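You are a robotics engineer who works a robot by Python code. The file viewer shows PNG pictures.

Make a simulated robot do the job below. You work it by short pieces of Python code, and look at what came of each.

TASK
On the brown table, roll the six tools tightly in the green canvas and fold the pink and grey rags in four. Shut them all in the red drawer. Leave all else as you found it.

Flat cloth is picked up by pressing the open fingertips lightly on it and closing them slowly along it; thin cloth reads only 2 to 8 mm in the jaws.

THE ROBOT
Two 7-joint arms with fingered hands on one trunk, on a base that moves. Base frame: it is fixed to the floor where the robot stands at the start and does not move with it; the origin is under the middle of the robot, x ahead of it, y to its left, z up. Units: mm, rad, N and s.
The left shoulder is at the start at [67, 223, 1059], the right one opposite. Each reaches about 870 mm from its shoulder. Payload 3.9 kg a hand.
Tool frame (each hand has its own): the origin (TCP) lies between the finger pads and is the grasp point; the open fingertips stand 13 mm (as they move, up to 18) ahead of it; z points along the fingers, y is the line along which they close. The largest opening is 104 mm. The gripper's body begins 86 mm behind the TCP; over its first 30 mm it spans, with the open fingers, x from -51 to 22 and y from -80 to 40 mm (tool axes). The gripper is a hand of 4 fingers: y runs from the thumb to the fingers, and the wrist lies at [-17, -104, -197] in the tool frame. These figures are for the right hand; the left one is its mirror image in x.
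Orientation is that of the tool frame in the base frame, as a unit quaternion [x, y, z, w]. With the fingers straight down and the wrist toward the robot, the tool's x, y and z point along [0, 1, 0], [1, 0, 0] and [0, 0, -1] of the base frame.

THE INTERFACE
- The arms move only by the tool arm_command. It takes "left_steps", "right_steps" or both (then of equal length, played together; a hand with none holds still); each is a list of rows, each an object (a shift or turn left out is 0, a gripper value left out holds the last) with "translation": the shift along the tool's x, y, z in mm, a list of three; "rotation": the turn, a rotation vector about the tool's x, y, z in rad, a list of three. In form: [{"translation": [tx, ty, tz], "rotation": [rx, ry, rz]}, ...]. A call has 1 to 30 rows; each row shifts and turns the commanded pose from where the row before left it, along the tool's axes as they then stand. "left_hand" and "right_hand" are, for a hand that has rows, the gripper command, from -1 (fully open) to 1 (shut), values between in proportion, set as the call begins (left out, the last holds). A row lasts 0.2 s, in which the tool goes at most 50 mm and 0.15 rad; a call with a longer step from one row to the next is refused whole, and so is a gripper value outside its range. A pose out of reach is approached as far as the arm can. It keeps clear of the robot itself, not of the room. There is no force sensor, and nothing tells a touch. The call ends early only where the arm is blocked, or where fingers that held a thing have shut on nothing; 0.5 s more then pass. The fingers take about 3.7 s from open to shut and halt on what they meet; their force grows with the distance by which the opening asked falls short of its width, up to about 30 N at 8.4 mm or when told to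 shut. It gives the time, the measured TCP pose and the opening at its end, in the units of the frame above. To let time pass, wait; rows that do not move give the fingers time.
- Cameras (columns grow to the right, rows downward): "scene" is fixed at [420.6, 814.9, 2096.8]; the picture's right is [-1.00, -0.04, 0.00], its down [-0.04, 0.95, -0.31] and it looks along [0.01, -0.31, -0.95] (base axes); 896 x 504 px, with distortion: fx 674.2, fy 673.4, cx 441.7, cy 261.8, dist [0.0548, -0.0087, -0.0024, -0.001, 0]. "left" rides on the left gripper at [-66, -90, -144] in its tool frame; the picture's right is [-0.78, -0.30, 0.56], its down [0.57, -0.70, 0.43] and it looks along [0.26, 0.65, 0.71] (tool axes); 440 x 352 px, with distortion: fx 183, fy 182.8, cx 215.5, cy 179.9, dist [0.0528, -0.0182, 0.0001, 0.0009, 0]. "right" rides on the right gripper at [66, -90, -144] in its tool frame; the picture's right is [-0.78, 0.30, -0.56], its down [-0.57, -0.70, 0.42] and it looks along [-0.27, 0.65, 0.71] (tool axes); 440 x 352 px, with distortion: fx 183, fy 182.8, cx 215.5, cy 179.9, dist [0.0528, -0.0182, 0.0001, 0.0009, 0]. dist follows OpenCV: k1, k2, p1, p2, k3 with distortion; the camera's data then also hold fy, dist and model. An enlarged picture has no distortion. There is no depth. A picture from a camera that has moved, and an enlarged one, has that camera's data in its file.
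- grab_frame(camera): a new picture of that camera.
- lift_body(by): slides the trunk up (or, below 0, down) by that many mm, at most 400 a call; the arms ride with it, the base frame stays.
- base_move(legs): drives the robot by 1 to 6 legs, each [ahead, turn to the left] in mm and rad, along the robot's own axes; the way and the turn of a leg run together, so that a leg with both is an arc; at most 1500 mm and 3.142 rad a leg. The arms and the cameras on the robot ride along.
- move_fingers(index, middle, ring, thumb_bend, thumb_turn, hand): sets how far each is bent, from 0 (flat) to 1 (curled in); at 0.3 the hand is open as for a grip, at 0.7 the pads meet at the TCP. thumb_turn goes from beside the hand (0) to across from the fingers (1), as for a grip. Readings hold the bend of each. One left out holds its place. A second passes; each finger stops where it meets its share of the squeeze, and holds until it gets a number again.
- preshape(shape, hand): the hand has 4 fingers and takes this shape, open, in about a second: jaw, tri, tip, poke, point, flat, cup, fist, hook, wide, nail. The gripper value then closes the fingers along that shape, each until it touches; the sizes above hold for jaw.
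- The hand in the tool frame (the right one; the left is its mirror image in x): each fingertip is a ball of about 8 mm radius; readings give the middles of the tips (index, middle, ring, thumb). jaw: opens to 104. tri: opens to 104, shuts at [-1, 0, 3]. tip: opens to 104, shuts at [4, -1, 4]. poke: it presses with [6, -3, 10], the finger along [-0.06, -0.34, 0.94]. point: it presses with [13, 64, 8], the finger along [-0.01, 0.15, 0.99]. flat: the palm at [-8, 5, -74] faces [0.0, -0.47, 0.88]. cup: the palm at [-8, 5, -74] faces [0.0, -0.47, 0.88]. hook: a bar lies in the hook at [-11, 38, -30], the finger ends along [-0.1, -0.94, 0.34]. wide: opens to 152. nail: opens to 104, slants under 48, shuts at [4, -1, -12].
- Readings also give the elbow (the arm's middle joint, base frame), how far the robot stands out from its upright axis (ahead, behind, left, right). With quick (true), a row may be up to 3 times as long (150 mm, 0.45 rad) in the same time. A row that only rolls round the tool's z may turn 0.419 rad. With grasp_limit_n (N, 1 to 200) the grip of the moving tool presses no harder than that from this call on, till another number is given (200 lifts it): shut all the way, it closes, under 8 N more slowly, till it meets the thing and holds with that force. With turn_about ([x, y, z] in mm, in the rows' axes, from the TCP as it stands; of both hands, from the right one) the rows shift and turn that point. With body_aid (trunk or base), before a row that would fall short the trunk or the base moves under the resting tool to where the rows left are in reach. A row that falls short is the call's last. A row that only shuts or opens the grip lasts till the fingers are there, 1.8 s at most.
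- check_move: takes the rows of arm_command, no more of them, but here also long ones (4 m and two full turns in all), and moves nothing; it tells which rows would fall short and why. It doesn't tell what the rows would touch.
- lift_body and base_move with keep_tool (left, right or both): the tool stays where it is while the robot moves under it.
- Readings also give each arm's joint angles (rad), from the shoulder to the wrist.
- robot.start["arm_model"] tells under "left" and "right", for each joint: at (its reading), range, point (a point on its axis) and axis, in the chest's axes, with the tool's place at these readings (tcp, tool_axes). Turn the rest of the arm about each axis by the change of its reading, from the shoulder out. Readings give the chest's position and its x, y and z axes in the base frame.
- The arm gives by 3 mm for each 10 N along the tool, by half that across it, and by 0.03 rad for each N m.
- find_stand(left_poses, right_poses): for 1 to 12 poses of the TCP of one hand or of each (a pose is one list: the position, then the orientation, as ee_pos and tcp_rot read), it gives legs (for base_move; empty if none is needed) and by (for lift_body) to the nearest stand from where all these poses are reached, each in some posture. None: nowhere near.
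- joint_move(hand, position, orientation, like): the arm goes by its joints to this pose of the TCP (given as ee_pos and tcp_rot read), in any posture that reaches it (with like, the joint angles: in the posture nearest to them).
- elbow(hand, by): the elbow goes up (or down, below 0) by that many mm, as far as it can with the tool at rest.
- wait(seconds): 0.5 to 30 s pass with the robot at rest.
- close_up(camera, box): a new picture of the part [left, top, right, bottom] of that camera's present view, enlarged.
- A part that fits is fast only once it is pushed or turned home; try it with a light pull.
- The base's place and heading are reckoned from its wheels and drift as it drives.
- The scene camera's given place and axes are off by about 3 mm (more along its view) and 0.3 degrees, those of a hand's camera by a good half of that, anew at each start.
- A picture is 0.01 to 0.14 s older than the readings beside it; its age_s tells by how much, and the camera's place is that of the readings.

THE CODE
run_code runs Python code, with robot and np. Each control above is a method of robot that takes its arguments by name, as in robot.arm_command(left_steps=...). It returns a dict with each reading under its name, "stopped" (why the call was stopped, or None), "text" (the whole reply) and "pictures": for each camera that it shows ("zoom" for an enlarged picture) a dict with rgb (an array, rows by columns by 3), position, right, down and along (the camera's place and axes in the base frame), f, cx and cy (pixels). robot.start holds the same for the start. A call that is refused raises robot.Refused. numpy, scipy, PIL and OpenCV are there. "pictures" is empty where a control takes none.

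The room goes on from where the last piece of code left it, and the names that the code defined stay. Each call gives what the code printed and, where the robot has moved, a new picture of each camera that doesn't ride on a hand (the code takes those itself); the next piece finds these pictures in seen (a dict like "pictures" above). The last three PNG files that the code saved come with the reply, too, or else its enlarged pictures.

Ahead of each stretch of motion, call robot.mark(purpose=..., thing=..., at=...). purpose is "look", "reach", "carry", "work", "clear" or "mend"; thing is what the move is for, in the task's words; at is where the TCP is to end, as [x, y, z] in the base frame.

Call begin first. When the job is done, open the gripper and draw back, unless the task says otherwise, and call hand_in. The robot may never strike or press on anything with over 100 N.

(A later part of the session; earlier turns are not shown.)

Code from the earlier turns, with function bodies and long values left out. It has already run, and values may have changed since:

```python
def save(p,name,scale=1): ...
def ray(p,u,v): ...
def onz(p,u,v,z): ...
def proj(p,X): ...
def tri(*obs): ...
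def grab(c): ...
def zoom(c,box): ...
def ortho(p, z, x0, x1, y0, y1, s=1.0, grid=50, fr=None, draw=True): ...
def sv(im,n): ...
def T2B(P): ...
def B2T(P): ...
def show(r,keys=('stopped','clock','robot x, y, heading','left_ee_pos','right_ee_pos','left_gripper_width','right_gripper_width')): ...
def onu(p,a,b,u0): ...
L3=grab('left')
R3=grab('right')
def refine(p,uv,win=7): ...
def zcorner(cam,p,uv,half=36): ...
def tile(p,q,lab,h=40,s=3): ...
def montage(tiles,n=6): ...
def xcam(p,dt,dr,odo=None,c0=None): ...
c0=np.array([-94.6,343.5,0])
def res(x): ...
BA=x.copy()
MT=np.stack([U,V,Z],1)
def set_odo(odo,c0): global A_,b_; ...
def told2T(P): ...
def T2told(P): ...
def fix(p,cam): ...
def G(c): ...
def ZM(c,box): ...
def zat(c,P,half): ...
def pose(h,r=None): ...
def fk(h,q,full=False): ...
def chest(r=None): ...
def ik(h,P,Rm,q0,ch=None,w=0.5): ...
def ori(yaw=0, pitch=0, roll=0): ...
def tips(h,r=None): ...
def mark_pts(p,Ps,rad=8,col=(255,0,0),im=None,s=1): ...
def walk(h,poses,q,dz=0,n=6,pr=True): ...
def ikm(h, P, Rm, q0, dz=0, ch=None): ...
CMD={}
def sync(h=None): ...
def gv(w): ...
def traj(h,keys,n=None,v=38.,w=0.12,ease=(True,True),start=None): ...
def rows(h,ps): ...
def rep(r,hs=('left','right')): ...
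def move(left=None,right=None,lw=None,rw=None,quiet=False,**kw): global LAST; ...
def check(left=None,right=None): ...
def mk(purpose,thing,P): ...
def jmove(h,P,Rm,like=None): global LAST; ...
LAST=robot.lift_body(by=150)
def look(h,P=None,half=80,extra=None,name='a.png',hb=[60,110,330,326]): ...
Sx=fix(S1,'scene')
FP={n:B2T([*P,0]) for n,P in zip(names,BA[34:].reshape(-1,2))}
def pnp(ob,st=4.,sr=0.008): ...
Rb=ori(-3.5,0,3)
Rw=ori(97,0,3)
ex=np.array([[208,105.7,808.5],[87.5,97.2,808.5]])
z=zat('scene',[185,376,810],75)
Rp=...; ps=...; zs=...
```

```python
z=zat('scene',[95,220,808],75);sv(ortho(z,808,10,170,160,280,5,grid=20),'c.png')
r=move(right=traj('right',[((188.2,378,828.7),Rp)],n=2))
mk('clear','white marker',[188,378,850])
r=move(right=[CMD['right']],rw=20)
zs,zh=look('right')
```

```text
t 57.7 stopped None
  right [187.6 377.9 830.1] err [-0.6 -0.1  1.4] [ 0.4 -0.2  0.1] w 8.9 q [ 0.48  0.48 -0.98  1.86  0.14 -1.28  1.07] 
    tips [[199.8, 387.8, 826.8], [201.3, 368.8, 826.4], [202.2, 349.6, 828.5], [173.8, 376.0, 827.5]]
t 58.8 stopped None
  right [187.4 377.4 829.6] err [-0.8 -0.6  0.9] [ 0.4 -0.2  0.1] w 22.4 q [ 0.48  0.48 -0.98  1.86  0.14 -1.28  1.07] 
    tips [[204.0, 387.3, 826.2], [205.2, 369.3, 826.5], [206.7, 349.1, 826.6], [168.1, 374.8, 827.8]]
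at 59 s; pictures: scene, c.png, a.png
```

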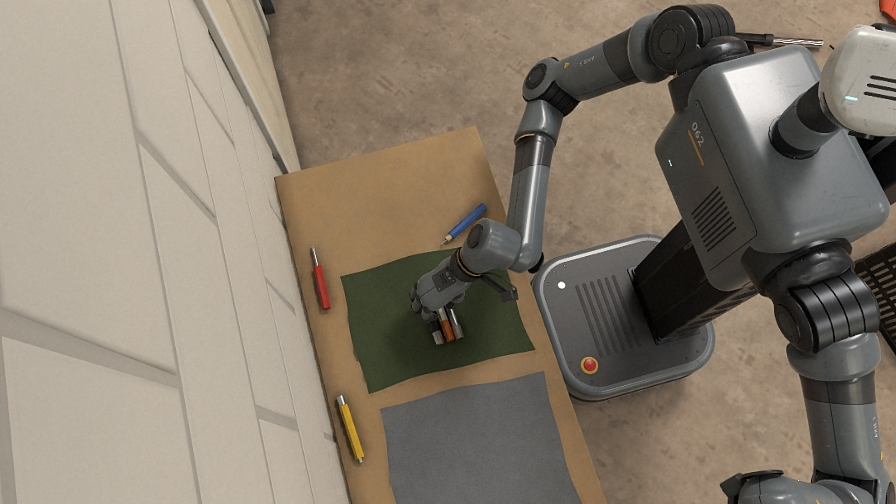

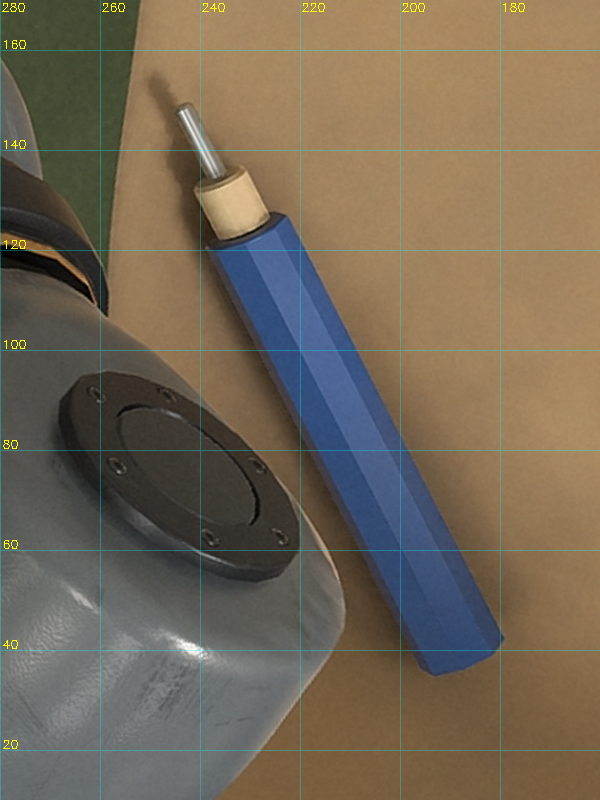

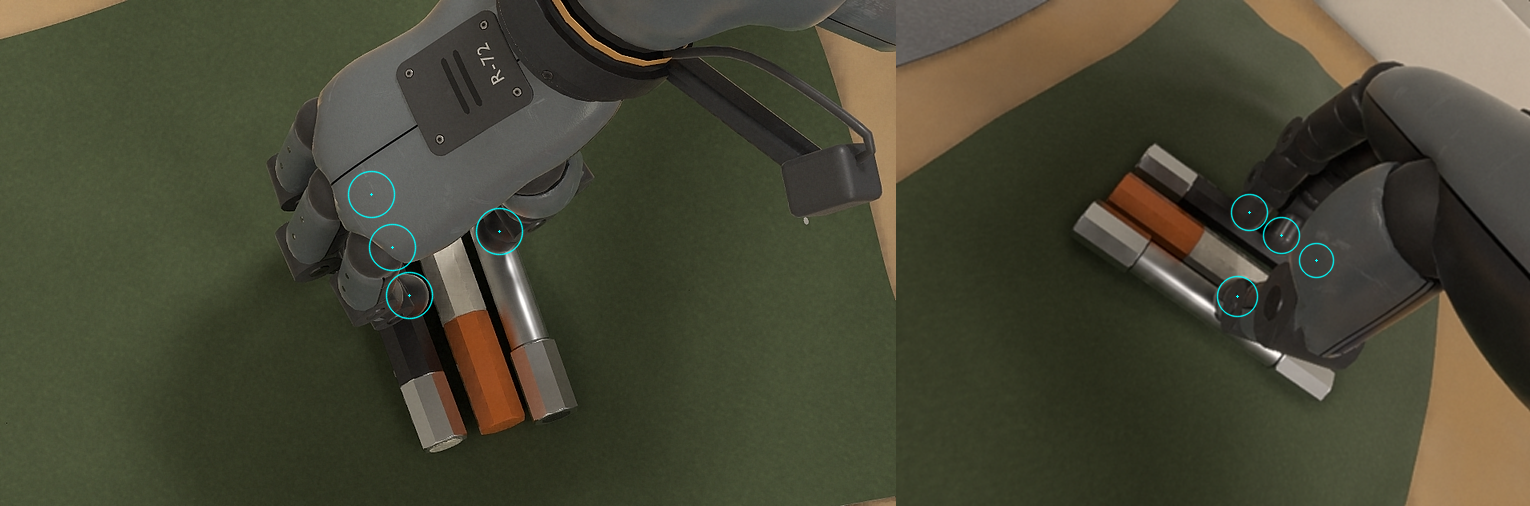

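```python
def wallmap(p,u0,v0,v1,z0,z1,s=1.5):
    fr=lambda P: np.stack([np.full(len(P),u0),P[:,1],P[:,0]],1)
    return ortho(p,0,z0,z1,v0,v1,s,grid=50,fr=fr)
def fixBA(p,i):
    q=xcam(p,BA[4+6*i:7+6*i],BA[7+6*i:10+6*i],BA[1:4] if i>=3 else None,c0);q['position']=B2T(q['position'])
    for a in ('right','down','along'): q[a]=MT.T@q[a]
    return q
R3f,L3f=fixBA(R3,4),fixBA(L3,3)
sv(np.vstack([wallmap(p,442,300,1000,780,1000,1.8) for p in (R3f,L3f,Sx)]),'a.png')
```

```text
at 59 s; pictures: a.png
```

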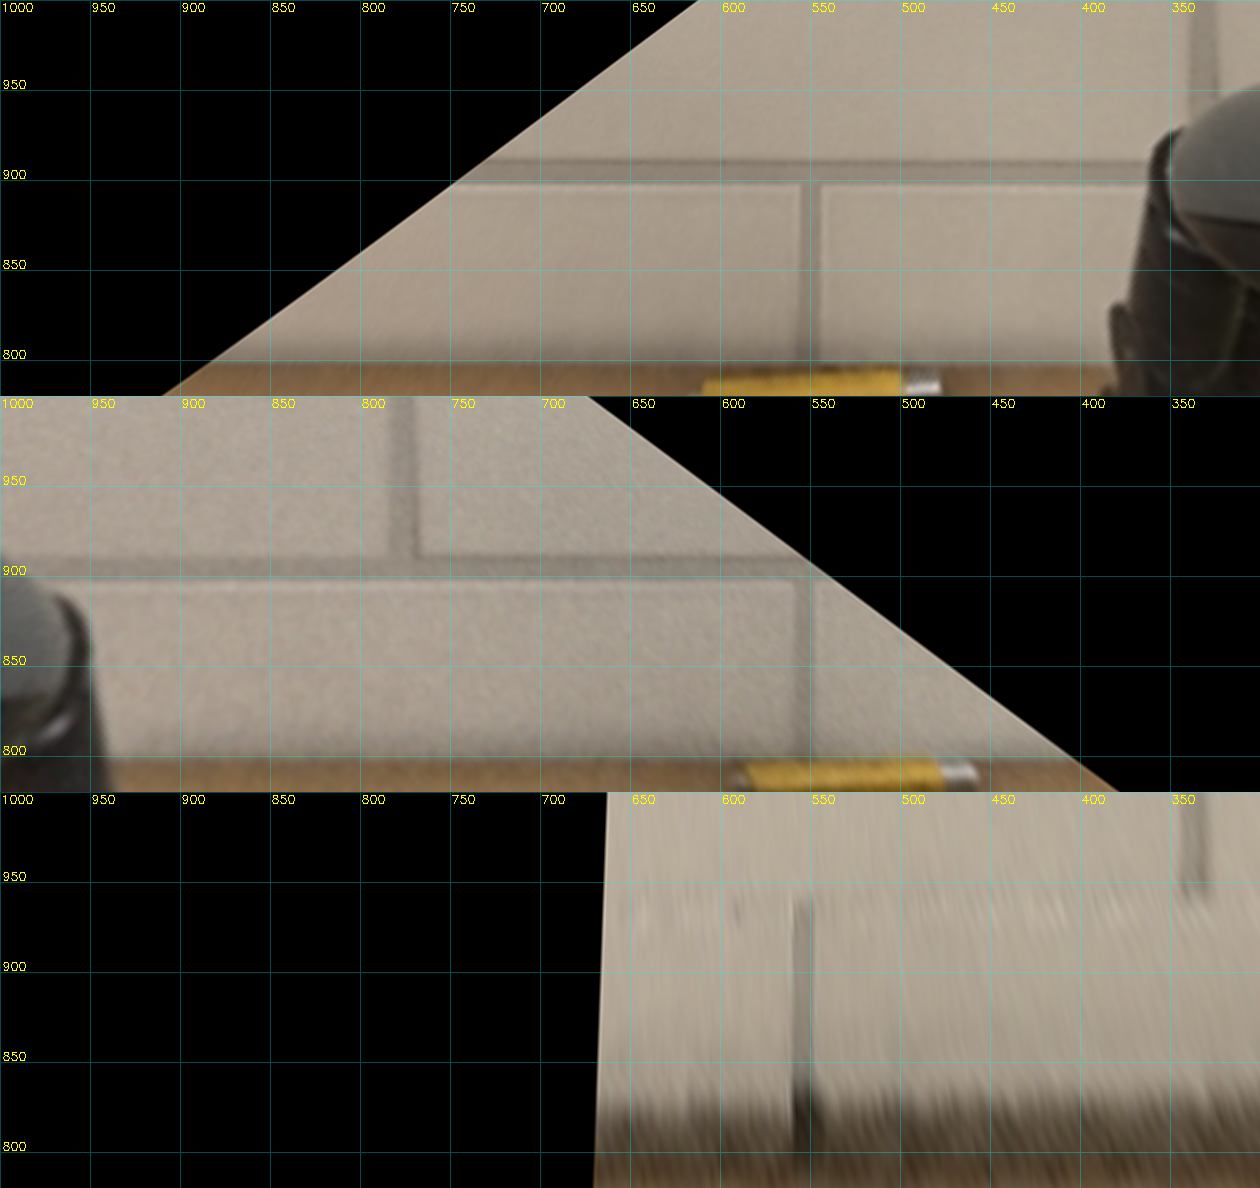

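```python
mk('reach','yellow tool',[410,545,812])
LAST=robot.preshape(shape='tip',hand='left');print(LAST['left_fingertips'],LAST['left_bend']);sync('left')
Rbl=ori(-59.5,0,3);Ry=ori(4,-9,0)
pr=traj('right',[((187,376,852),Rp),((130,290,868),ori(-28,0,3)),((88,214,848),ori(-57,0,3)),((87,212.3,830),Rbl)],n=15)
pl=traj('left',[((270,640,930),ori(3,-6)),((385,552,862),Ry),((398,545,842),Ry)],n=15)
check(left=pl,right=pr)
```

```text
[[-11.7, 58.0, 2.9], [11.3, -2.4, -43.5], [30.2, -8.1, -49.6], [0.1, -60.0, 1.2]] [0.32, 0.92, 0.93, 0.3, 0.98]
every row is in reach
left fingertips at the last pose, as now bent (base frame): [[610.0, 751.0, 847.0], [539.0, 745.0, 884.0], [527.0, 761.0, 891.0], [498.0, 716.0, 831.0]]
right fingertips at the last pose, as now bent (base frame): [[390.0, 315.0, 825.0], [377.0, 301.0, 826.0], [363.0, 287.0, 827.0], [355.0, 333.0, 827.0]]
at 60 s; pictures: scene
```

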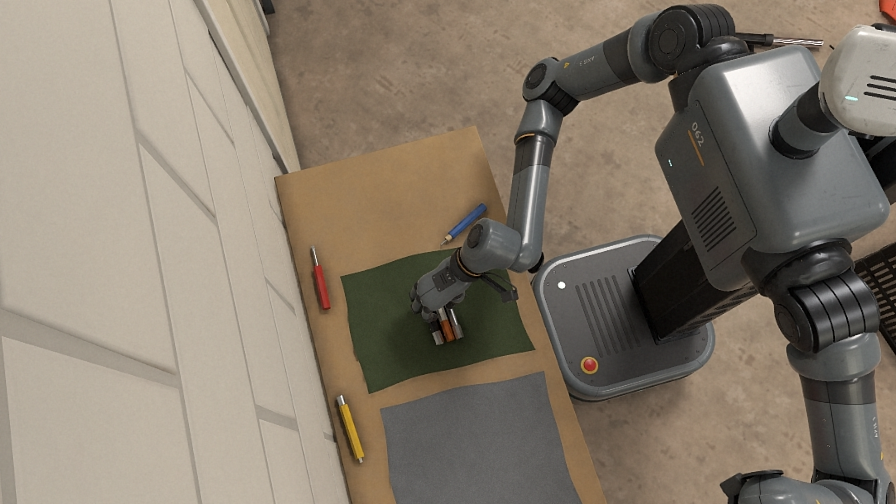

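```python
pl=traj('left',[((270,640,930),ori(3,-6)),((380,552,862),Ry),((396,545,842),Ry)],n=17)
r=move(left=pl,right=pr,lw=24,rw=28);print(LAST['left_fingertips'])
zs,zh=look('left',extra=np.array([[414.5,480,808],[406,600,808]]));sv(ortho(zs,880,330,470,470,620,5,grid=20),'b.png')
zs2,zh2=look('right',extra=np.array([[38.5,187.8,808],[148.5,243.5,808]]),name='c.png')
```

```text
t 64.0 stopped None
  left [395.6 544.6 841.2] err [-0.4 -0.4 -0.8] [-0.1 -0.  -0.1] w 25.7 q [ 0.66  0.43 -0.66  1.23  0.15 -0.95  0.87] 
    tips [[415.2, 537.6, 839.4], [384.5, 555.0, 886.1], [378.2, 573.7, 893.0], [376.7, 542.0, 836.6]]
  right [ 87.3 212.1 829.6] err [ 0.3 -0.2 -0.4] [ 0.1 -0.   0.2] w 27.4 q [ 0.08  0.46 -0.8   2.09 -0.28 -1.93  1.79] 
    tips [[106.6, 197.4, 825.2], [89.6, 187.8, 824.2], [72.2, 177.9, 827.0], [75.1, 232.2, 826.5]]
[[-8.3, 18.5, 4.8], [11.0, -3.3, -46.0], [30.1, -7.1, -53.6], [-1.3, -19.6, 1.6]]
at 64 s; pictures: scene, a.png, b.png, c.png
```

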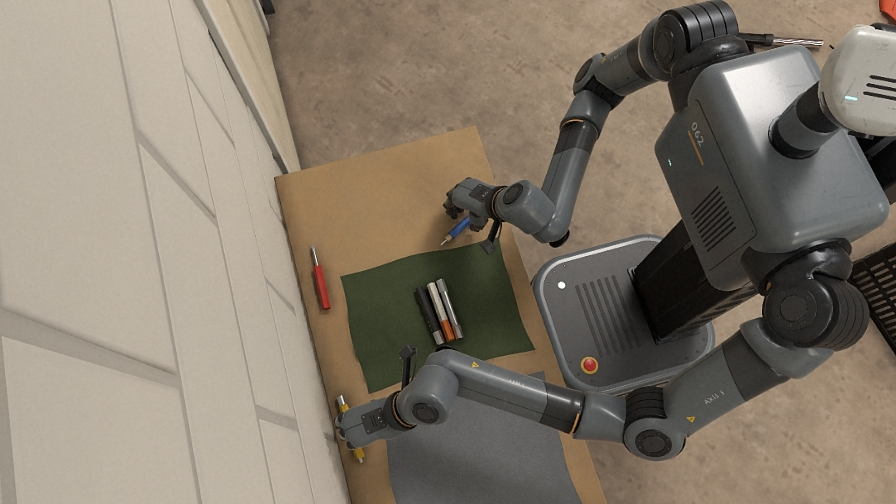

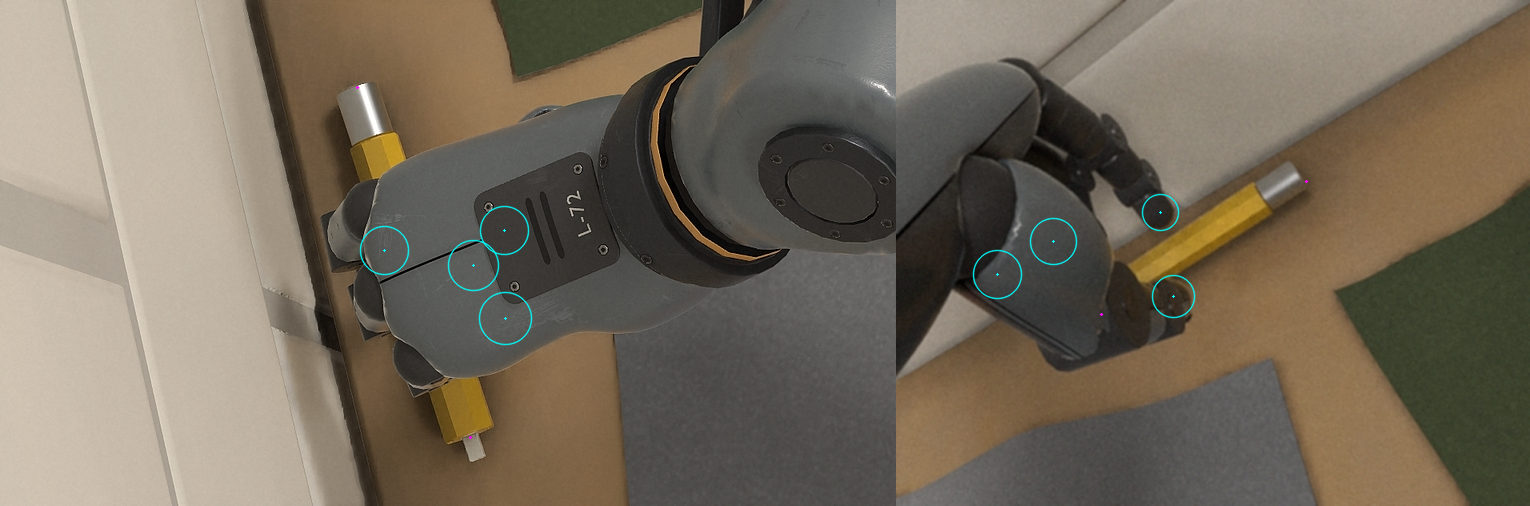

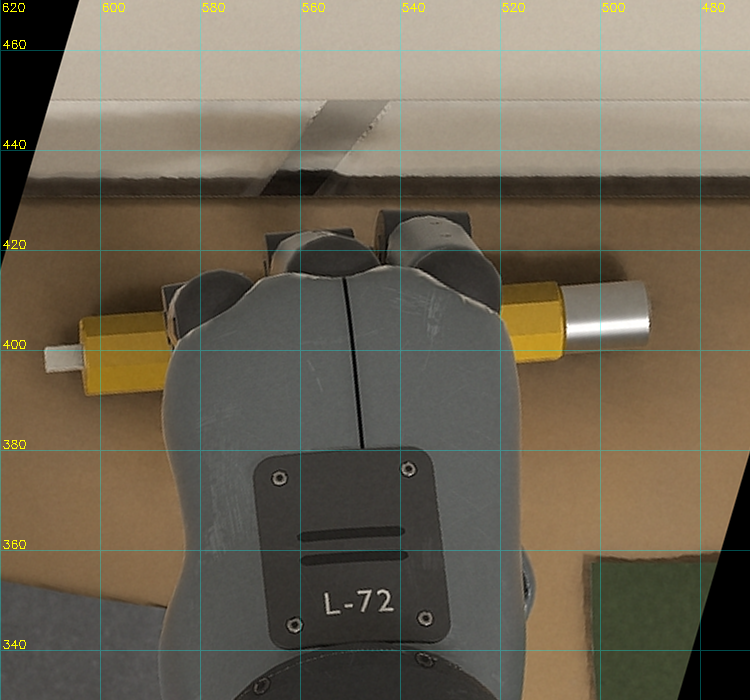

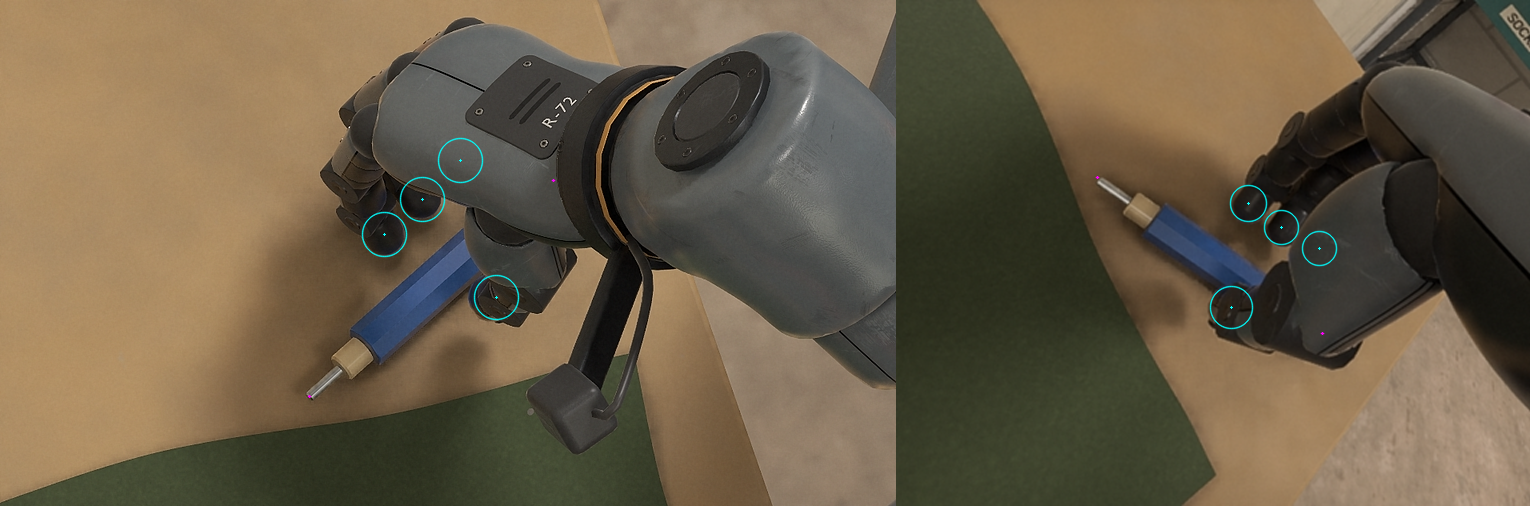

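```python
zl=ZM('left',[240,150,400,278])
im=mark_pts(zl,np.array([FP['CFL'],FP['GFR'],[414.5,480,808]]),0.3,(255,0,255),s=2.5);sv(im,'a.png')
sv(ortho(zl,802,300,450,400,600,5,grid=20),'b.png');sv(ortho(zs,802,300,450,400,600,5,grid=20),'c.png');print(zl['position'])
```

```text
[289.746 471.192 968.7  ]
at 64 s; pictures: a.png, b.png, c.png
```

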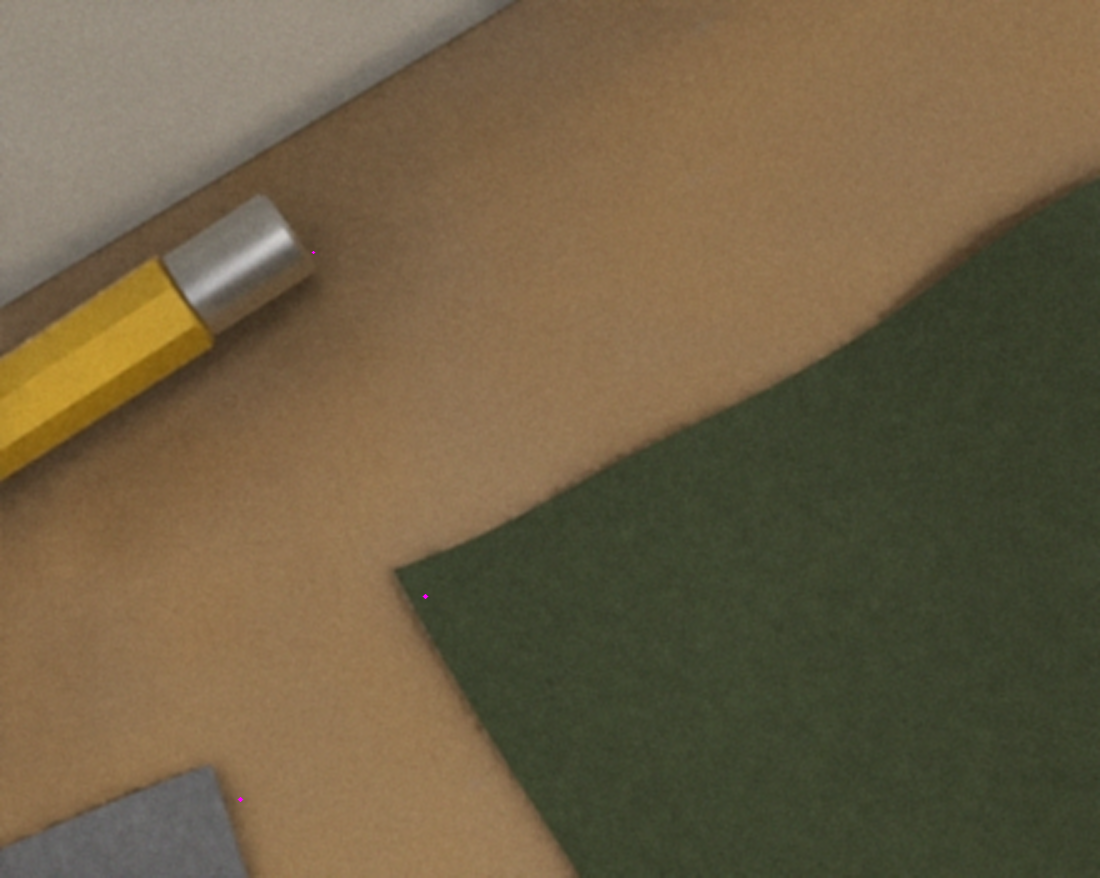

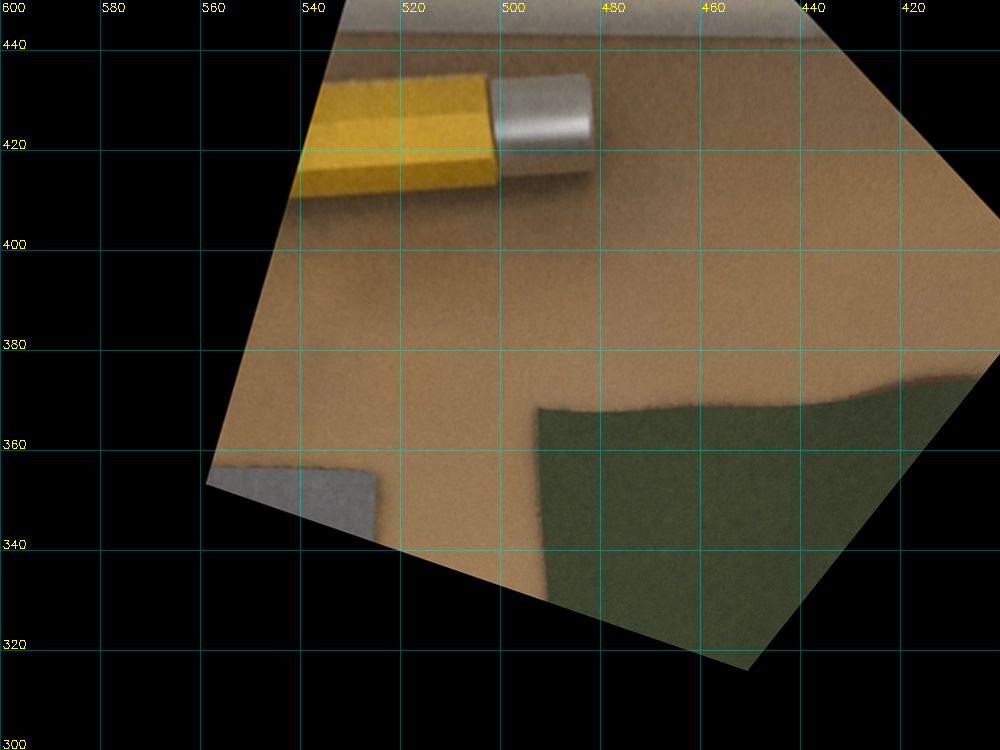

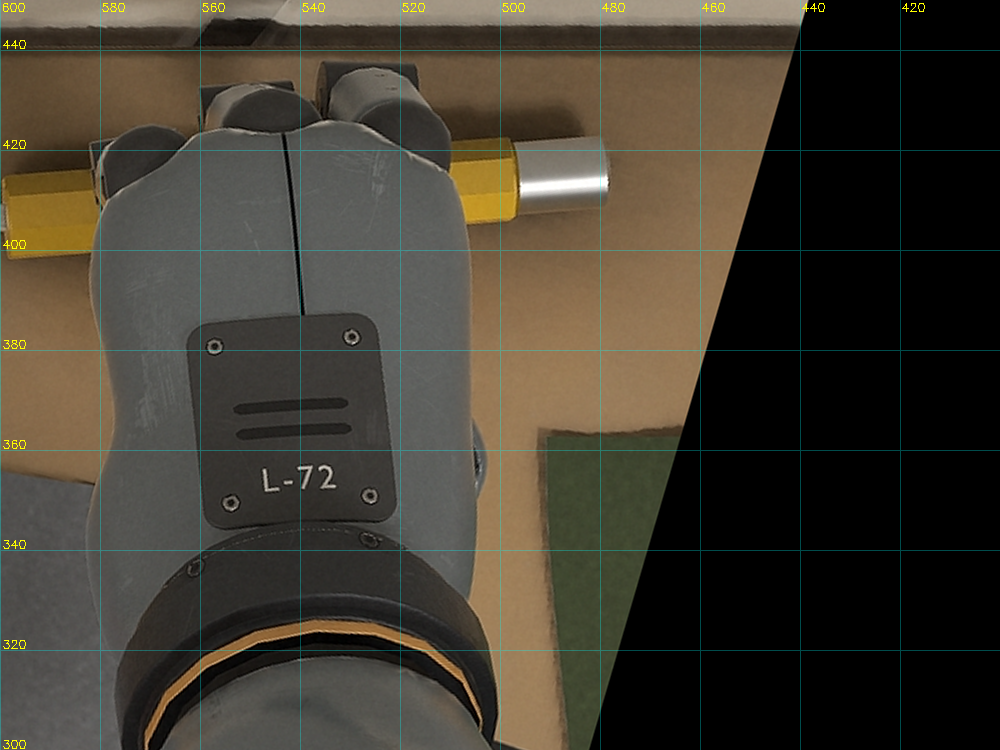

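```python
Ry=ori(4,-10,0)
pl=traj('left',[((409,546,830),Ry),((412,546.5,819),Ry),((412,546.5,813),Ry)],n=5)
pr=traj('right',[((86.7,212.6,811.6),Rbl)],n=5)
r=move(left=pl,right=pr)
zs,zh=look('left',extra=np.array([[414.5,480,808],[406,600,808]]));sv(ortho(zs,855,330,470,470,620,5,grid=20),'b.png')
z=zat('left',pose('left')[0]+[0,-15,-5],45);sv(mark_pts(z,tips('left'),s=2.5,col=(0,255,255)),'c.png')
```

```text
t 65.5 stopped None
  left [412.5 546.  817. ] err [ 0.5 -0.5  4. ] [-0.2 -0.  -0.1] w 25.7 q [ 0.7   0.38 -0.68  1.06  0.13 -0.83  0.89] 
    tips [[431.0, 539.7, 816.1], [400.5, 556.4, 861.7], [394.2, 575.1, 868.5], [393.5, 546.0, 809.6]]
  right [ 86.3 211.9 813. ] err [-0.4 -0.7  1.4] [ 0.2 -0.2  0.2] w 27.7 q [ 0.08  0.47 -0.82  2.05 -0.27 -1.89  1.82] 
    tips [[105.5, 197.1, 808.7], [88.6, 187.6, 807.6], [71.2, 177.7, 810.3], [75.6, 232.1, 810.6]]
at 65 s; pictures: scene, a.png, b.png, c.png
```

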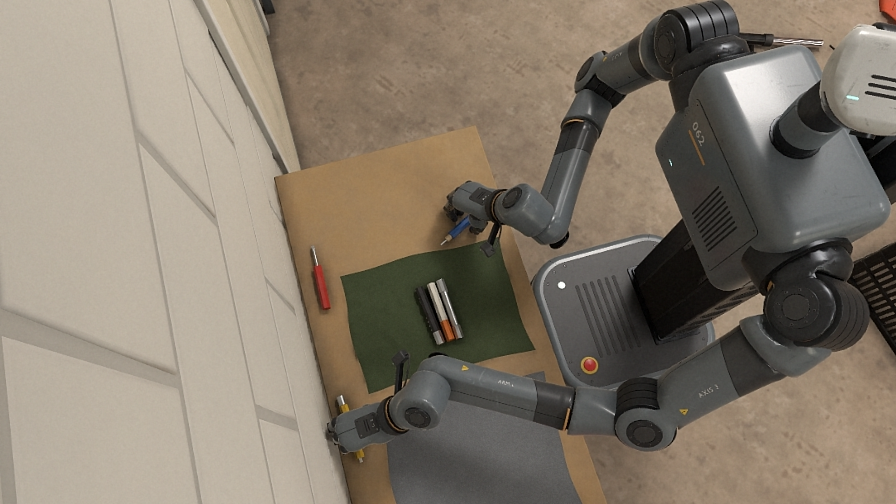

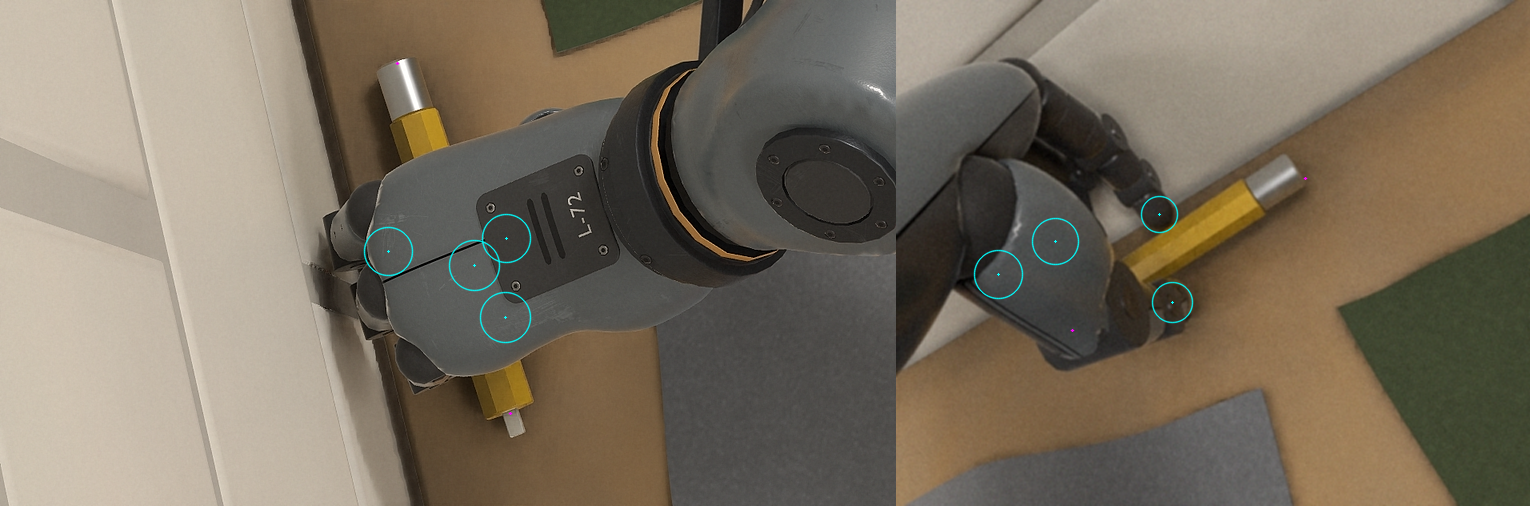

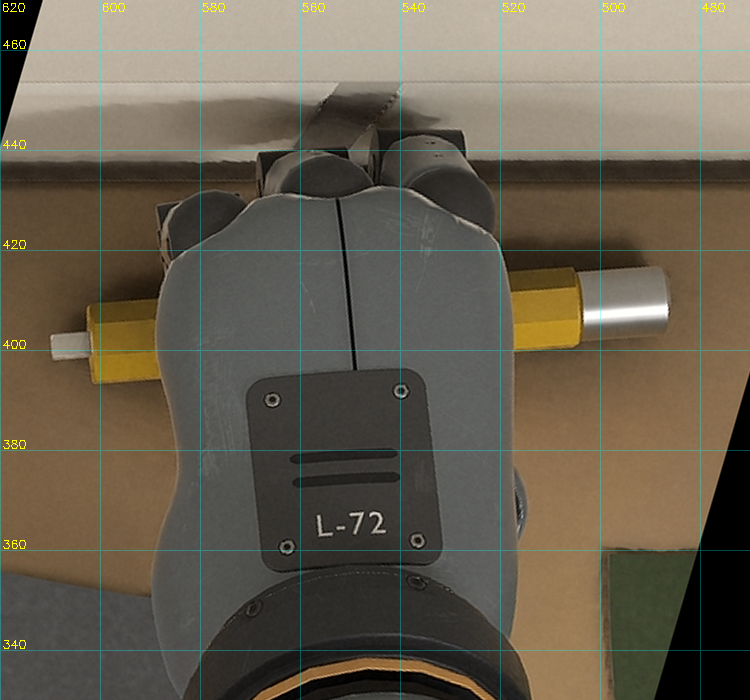

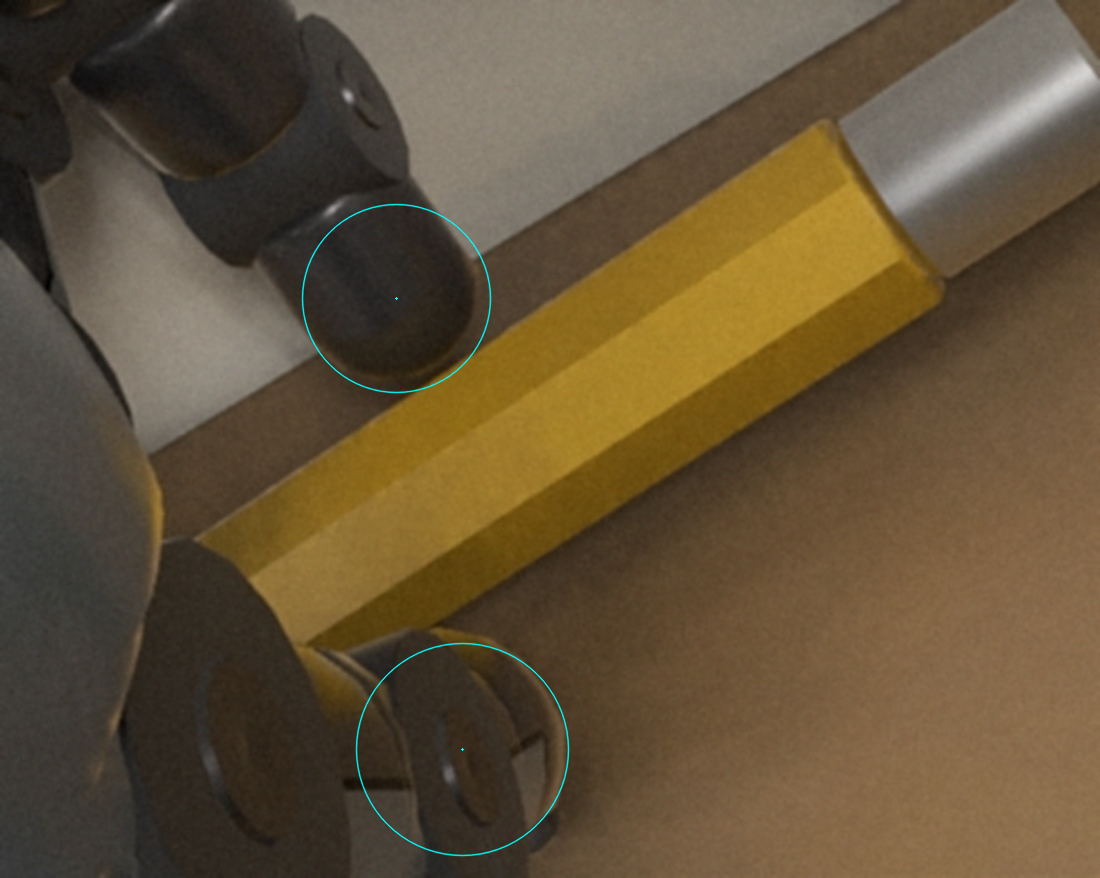

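```python
Ry=ori(4,-3,0)
r=move(left=traj('left',[((407.5,546.3,813.8),Ry)],n=3),right=traj('right',[((86.7,212.6,812.3),Rbl)],n=3),lw=21,rw=22)
r=move(left=[CMD['left']],right=[CMD['right']],lw=0,rw=0,grasp_limit_n=18);print(LAST['left_fingertips'],LAST['right_fingertips'])
zs,zh=look('left');zs2,zh2=look('right',name='c.png')
z=zat('scene',[188,376,810],75);sv(ortho(z,810,130,240,295,455,5,grid=20),'b.png')
```

```text
t 66.6 stopped None
  left [407.7 545.3 814. ] err [ 0.2 -1.   0.2] [ 0.  -0.1 -0.4] w 19.1 q [ 0.76  0.36 -0.68  1.02  0.28 -0.93  0.78] 
    tips [[423.6, 538.6, 812.0], [401.6, 555.9, 862.6], [396.0, 575.0, 871.2], [393.8, 544.3, 811.6]]
  right [ 86.7 211.5 812.1] err [-0.  -1.1 -0.2] [-0.  -0.1  0.2] w 20.8 q [ 0.08  0.47 -0.82  2.05 -0.27 -1.89  1.82] 
    tips [[102.3, 200.6, 809.2], [85.7, 190.7, 808.7], [67.9, 182.5, 810.4], [81.1, 223.1, 809.8]]
t 67.5 stopped None
  left [407.4 546.1 813.6] err [-0.1 -0.2 -0.2] [ 0.   0.  -0.2] w 16.2 q [ 0.76  0.36 -0.68  1.01  0.28 -0.93  0.78] 
    tips [[422.1, 539.2, 811.4], [400.8, 556.6, 869.4], [397.2, 575.3, 876.2], [395.0, 546.8, 812.0]]
  right [ 86.8 211.2 812.3] err [ 0.1 -1.4  0. ] [-0.  -0.1  0.2] w 16.8 q [ 0.08  0.47 -0.82  2.05 -0.27 -1.89  1.82] 
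    tips [[100.7, 202.5, 809.8], [85.0, 191.3, 809.2], [68.0, 182.2, 810.6], [81.0, 221.3, 811.5]]
[[-7.9, 14.0, 2.9], [10.9, -3.0, -56.0], [29.8, -5.0, -62.9], [1.5, -12.4, 1.0]] [[7.4, 14.6, 2.9], [-11.9, 16.2, 2.5], [-31.0, 15.4, 0.0], [0.1, -11.6, 0.8]]
at 67 s; pictures: scene, a.png, c.png, b.png
```

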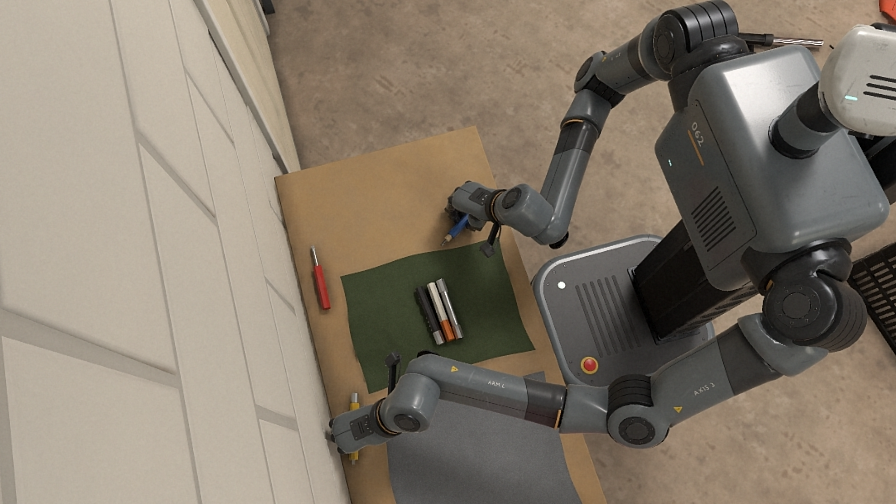

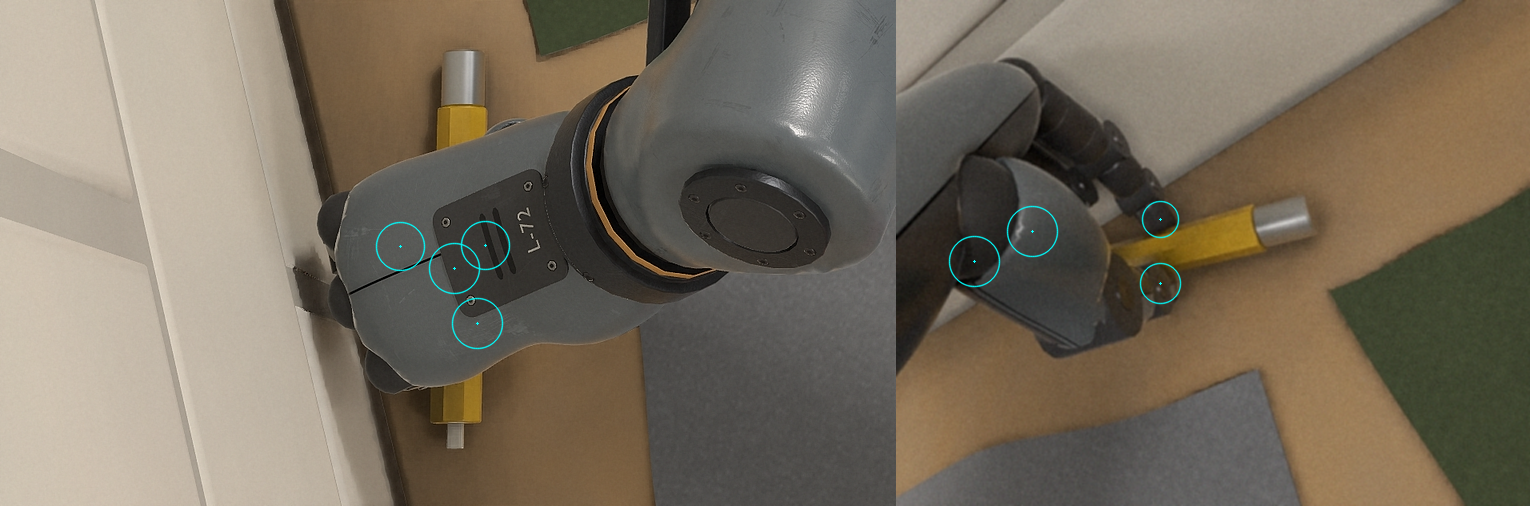

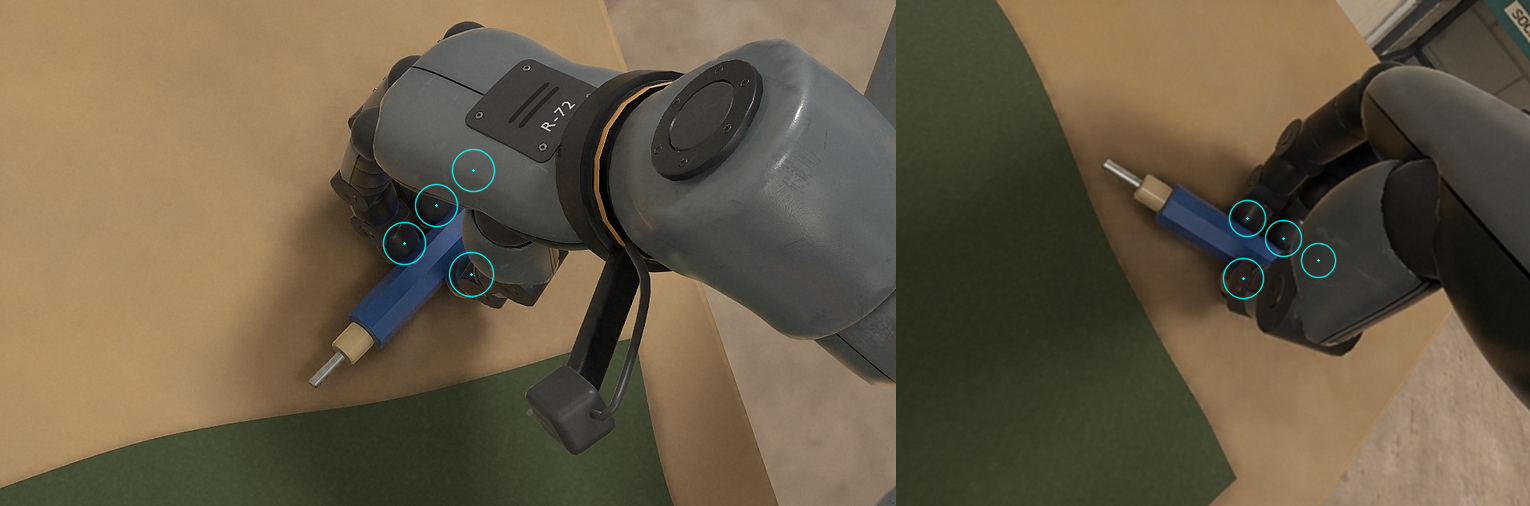

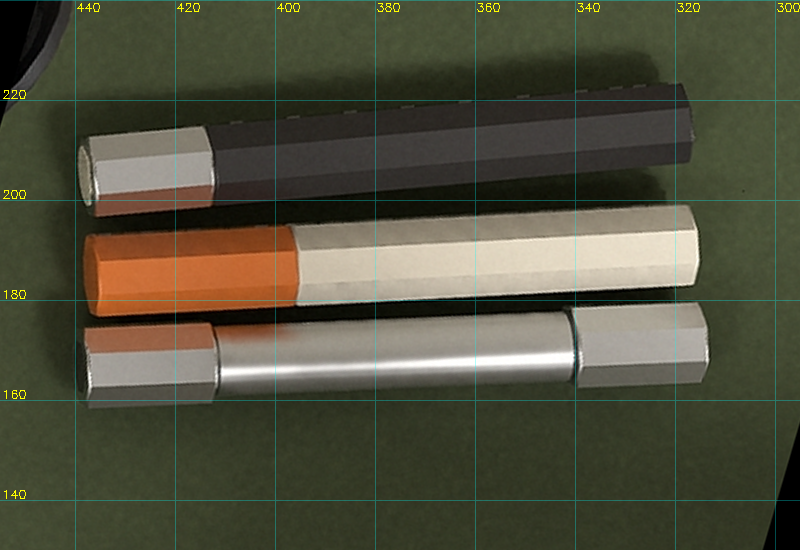

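```python
mk('carry','blue tool',[199,369,828])
Rp=ori(6,0,3)
pr=traj('right',[((89,214,834),ori(-58,0,3)),((145,290,852),ori(-26,0,3)),((196,362,848),ori(3,0,3)),((198,369,838),Rp)],n=14)
pl=traj('left',[((400,546,830),ori(8,-3)),((335,540,858),ori(18,-6))],n=14)
r=move(left=pl,right=pr);print(LAST['left_fingertips'],LAST['right_fingertips'])
zs,zh=look('right');sv(ortho(zs,pose('right')[0][2]-4,140,250,290,460,5,grid=20),'b.png')
zs2,zh2=look('left',name='c.png')
```

```text
t 70.9 stopped None
  left [335.6 540.4 857.4] err [ 0.6  0.4 -0.6] [ 0.2 -0.2 -0.1] w 16.2 q [ 0.56  0.42 -0.66  1.48  0.01 -1.29  1.1 ] 
    tips [[351.5, 537.3, 856.0], [325.2, 548.2, 915.3], [314.6, 564.6, 920.1], [324.2, 536.9, 855.0]]
  right [197.9 368.2 837.3] err [-0.1 -0.8 -0.7] [0.1 0.  0.2] w 16.8 q [ 0.5   0.5  -0.96  1.85  0.17 -1.29  1.06] 
    tips [[211.6, 377.3, 834.8], [215.3, 358.3, 834.2], [216.6, 339.1, 835.6], [186.4, 367.1, 836.5]]
[[-7.9, 14.0, 2.9], [10.7, -1.2, -58.3], [29.6, -5.7, -63.6], [0.1, -12.1, 1.1]] [[7.4, 14.6, 2.9], [-11.9, 16.2, 2.5], [-31.0, 15.4, 0.0], [0.1, -11.6, 0.8]]
at 71 s; pictures: scene, a.png, b.png, c.png
```

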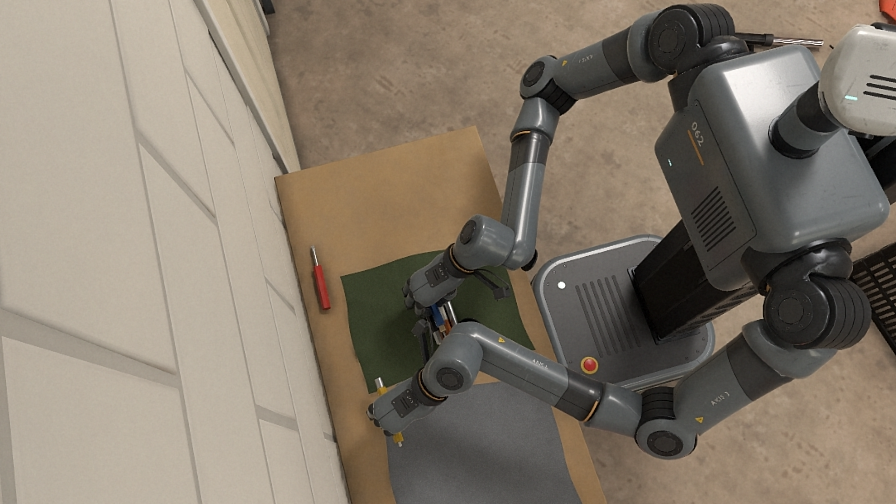

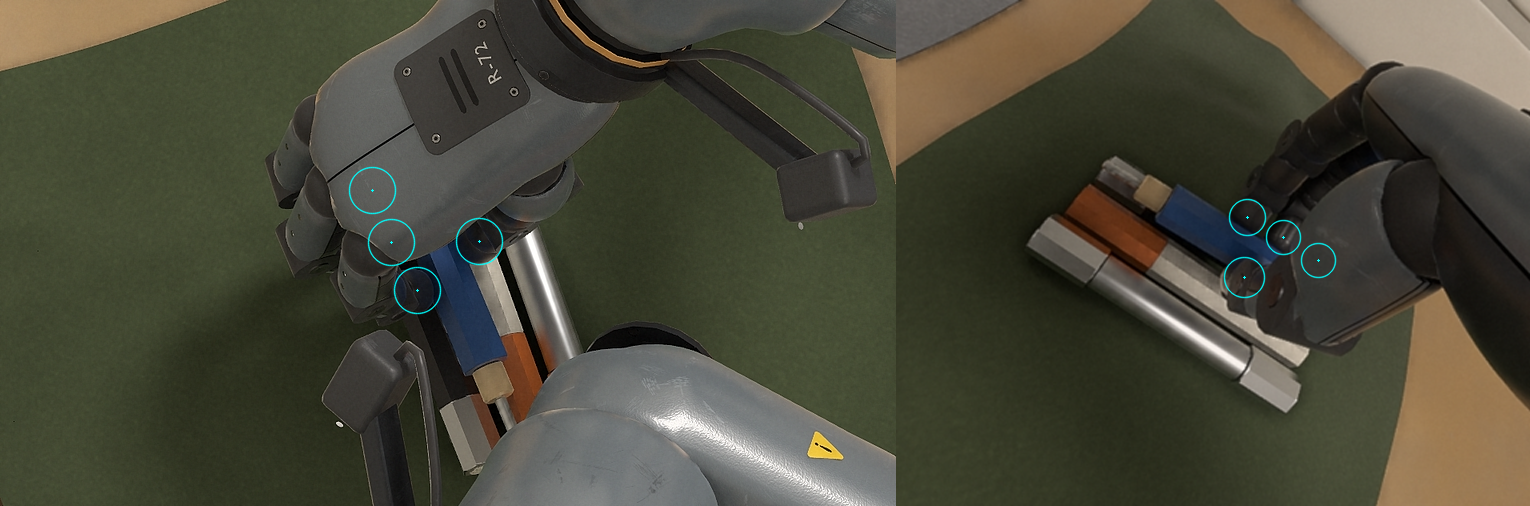

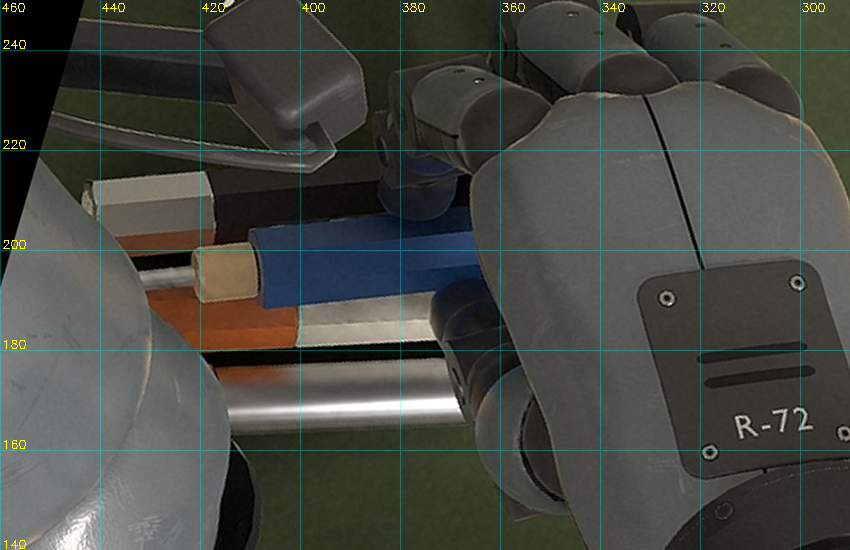

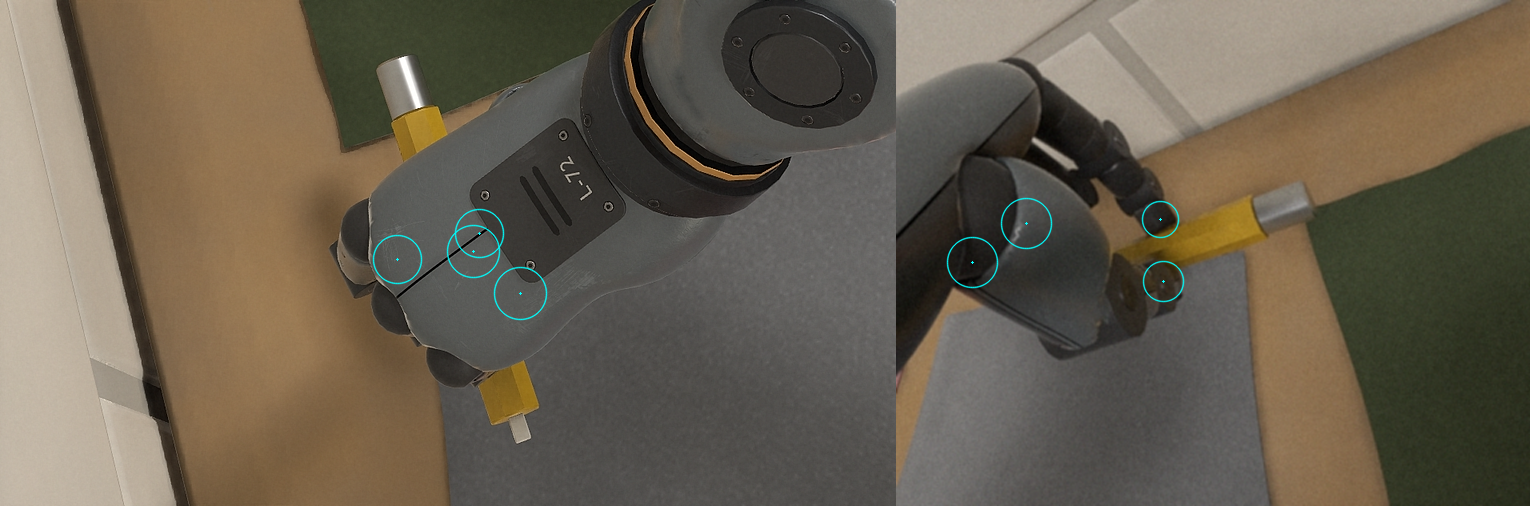

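```python
Rp=ori(4.7,0,3)
r=move(right=traj('right',[((197.6,369,829.8),Rp)],n=2))
mk('clear','blue tool',[198,369,852])
r=move(right=[CMD['right']],rw=23)
zs,zh=look('right')
sv(ortho(zs2,pose('left')[0][2]-4,280,400,460,620,5,grid=20),'b.png')
```

```text
t 71.8 stopped None
  right [197.4 368.7 829.3] err [-0.2 -0.3 -0.5] [0.2 0.1 0. ] w 16.8 q [ 0.48  0.48 -0.96  1.83  0.14 -1.29  1.08] 
    tips [[211.3, 377.4, 826.8], [214.5, 358.3, 826.1], [215.3, 339.1, 827.5], [185.8, 367.8, 828.5]]
t 72.9 stopped None
  right [197.5 368.2 829.7] err [-0.1 -0.8 -0.1] [0.2 0.1 0. ] w 23.4 q [ 0.48  0.48 -0.96  1.83  0.14 -1.29  1.08] 
    tips [[213.1, 376.7, 827.3], [217.5, 359.3, 825.8], [218.7, 339.7, 828.2], [181.6, 366.7, 827.5]]
at 73 s; pictures: scene, a.png, b.png
```

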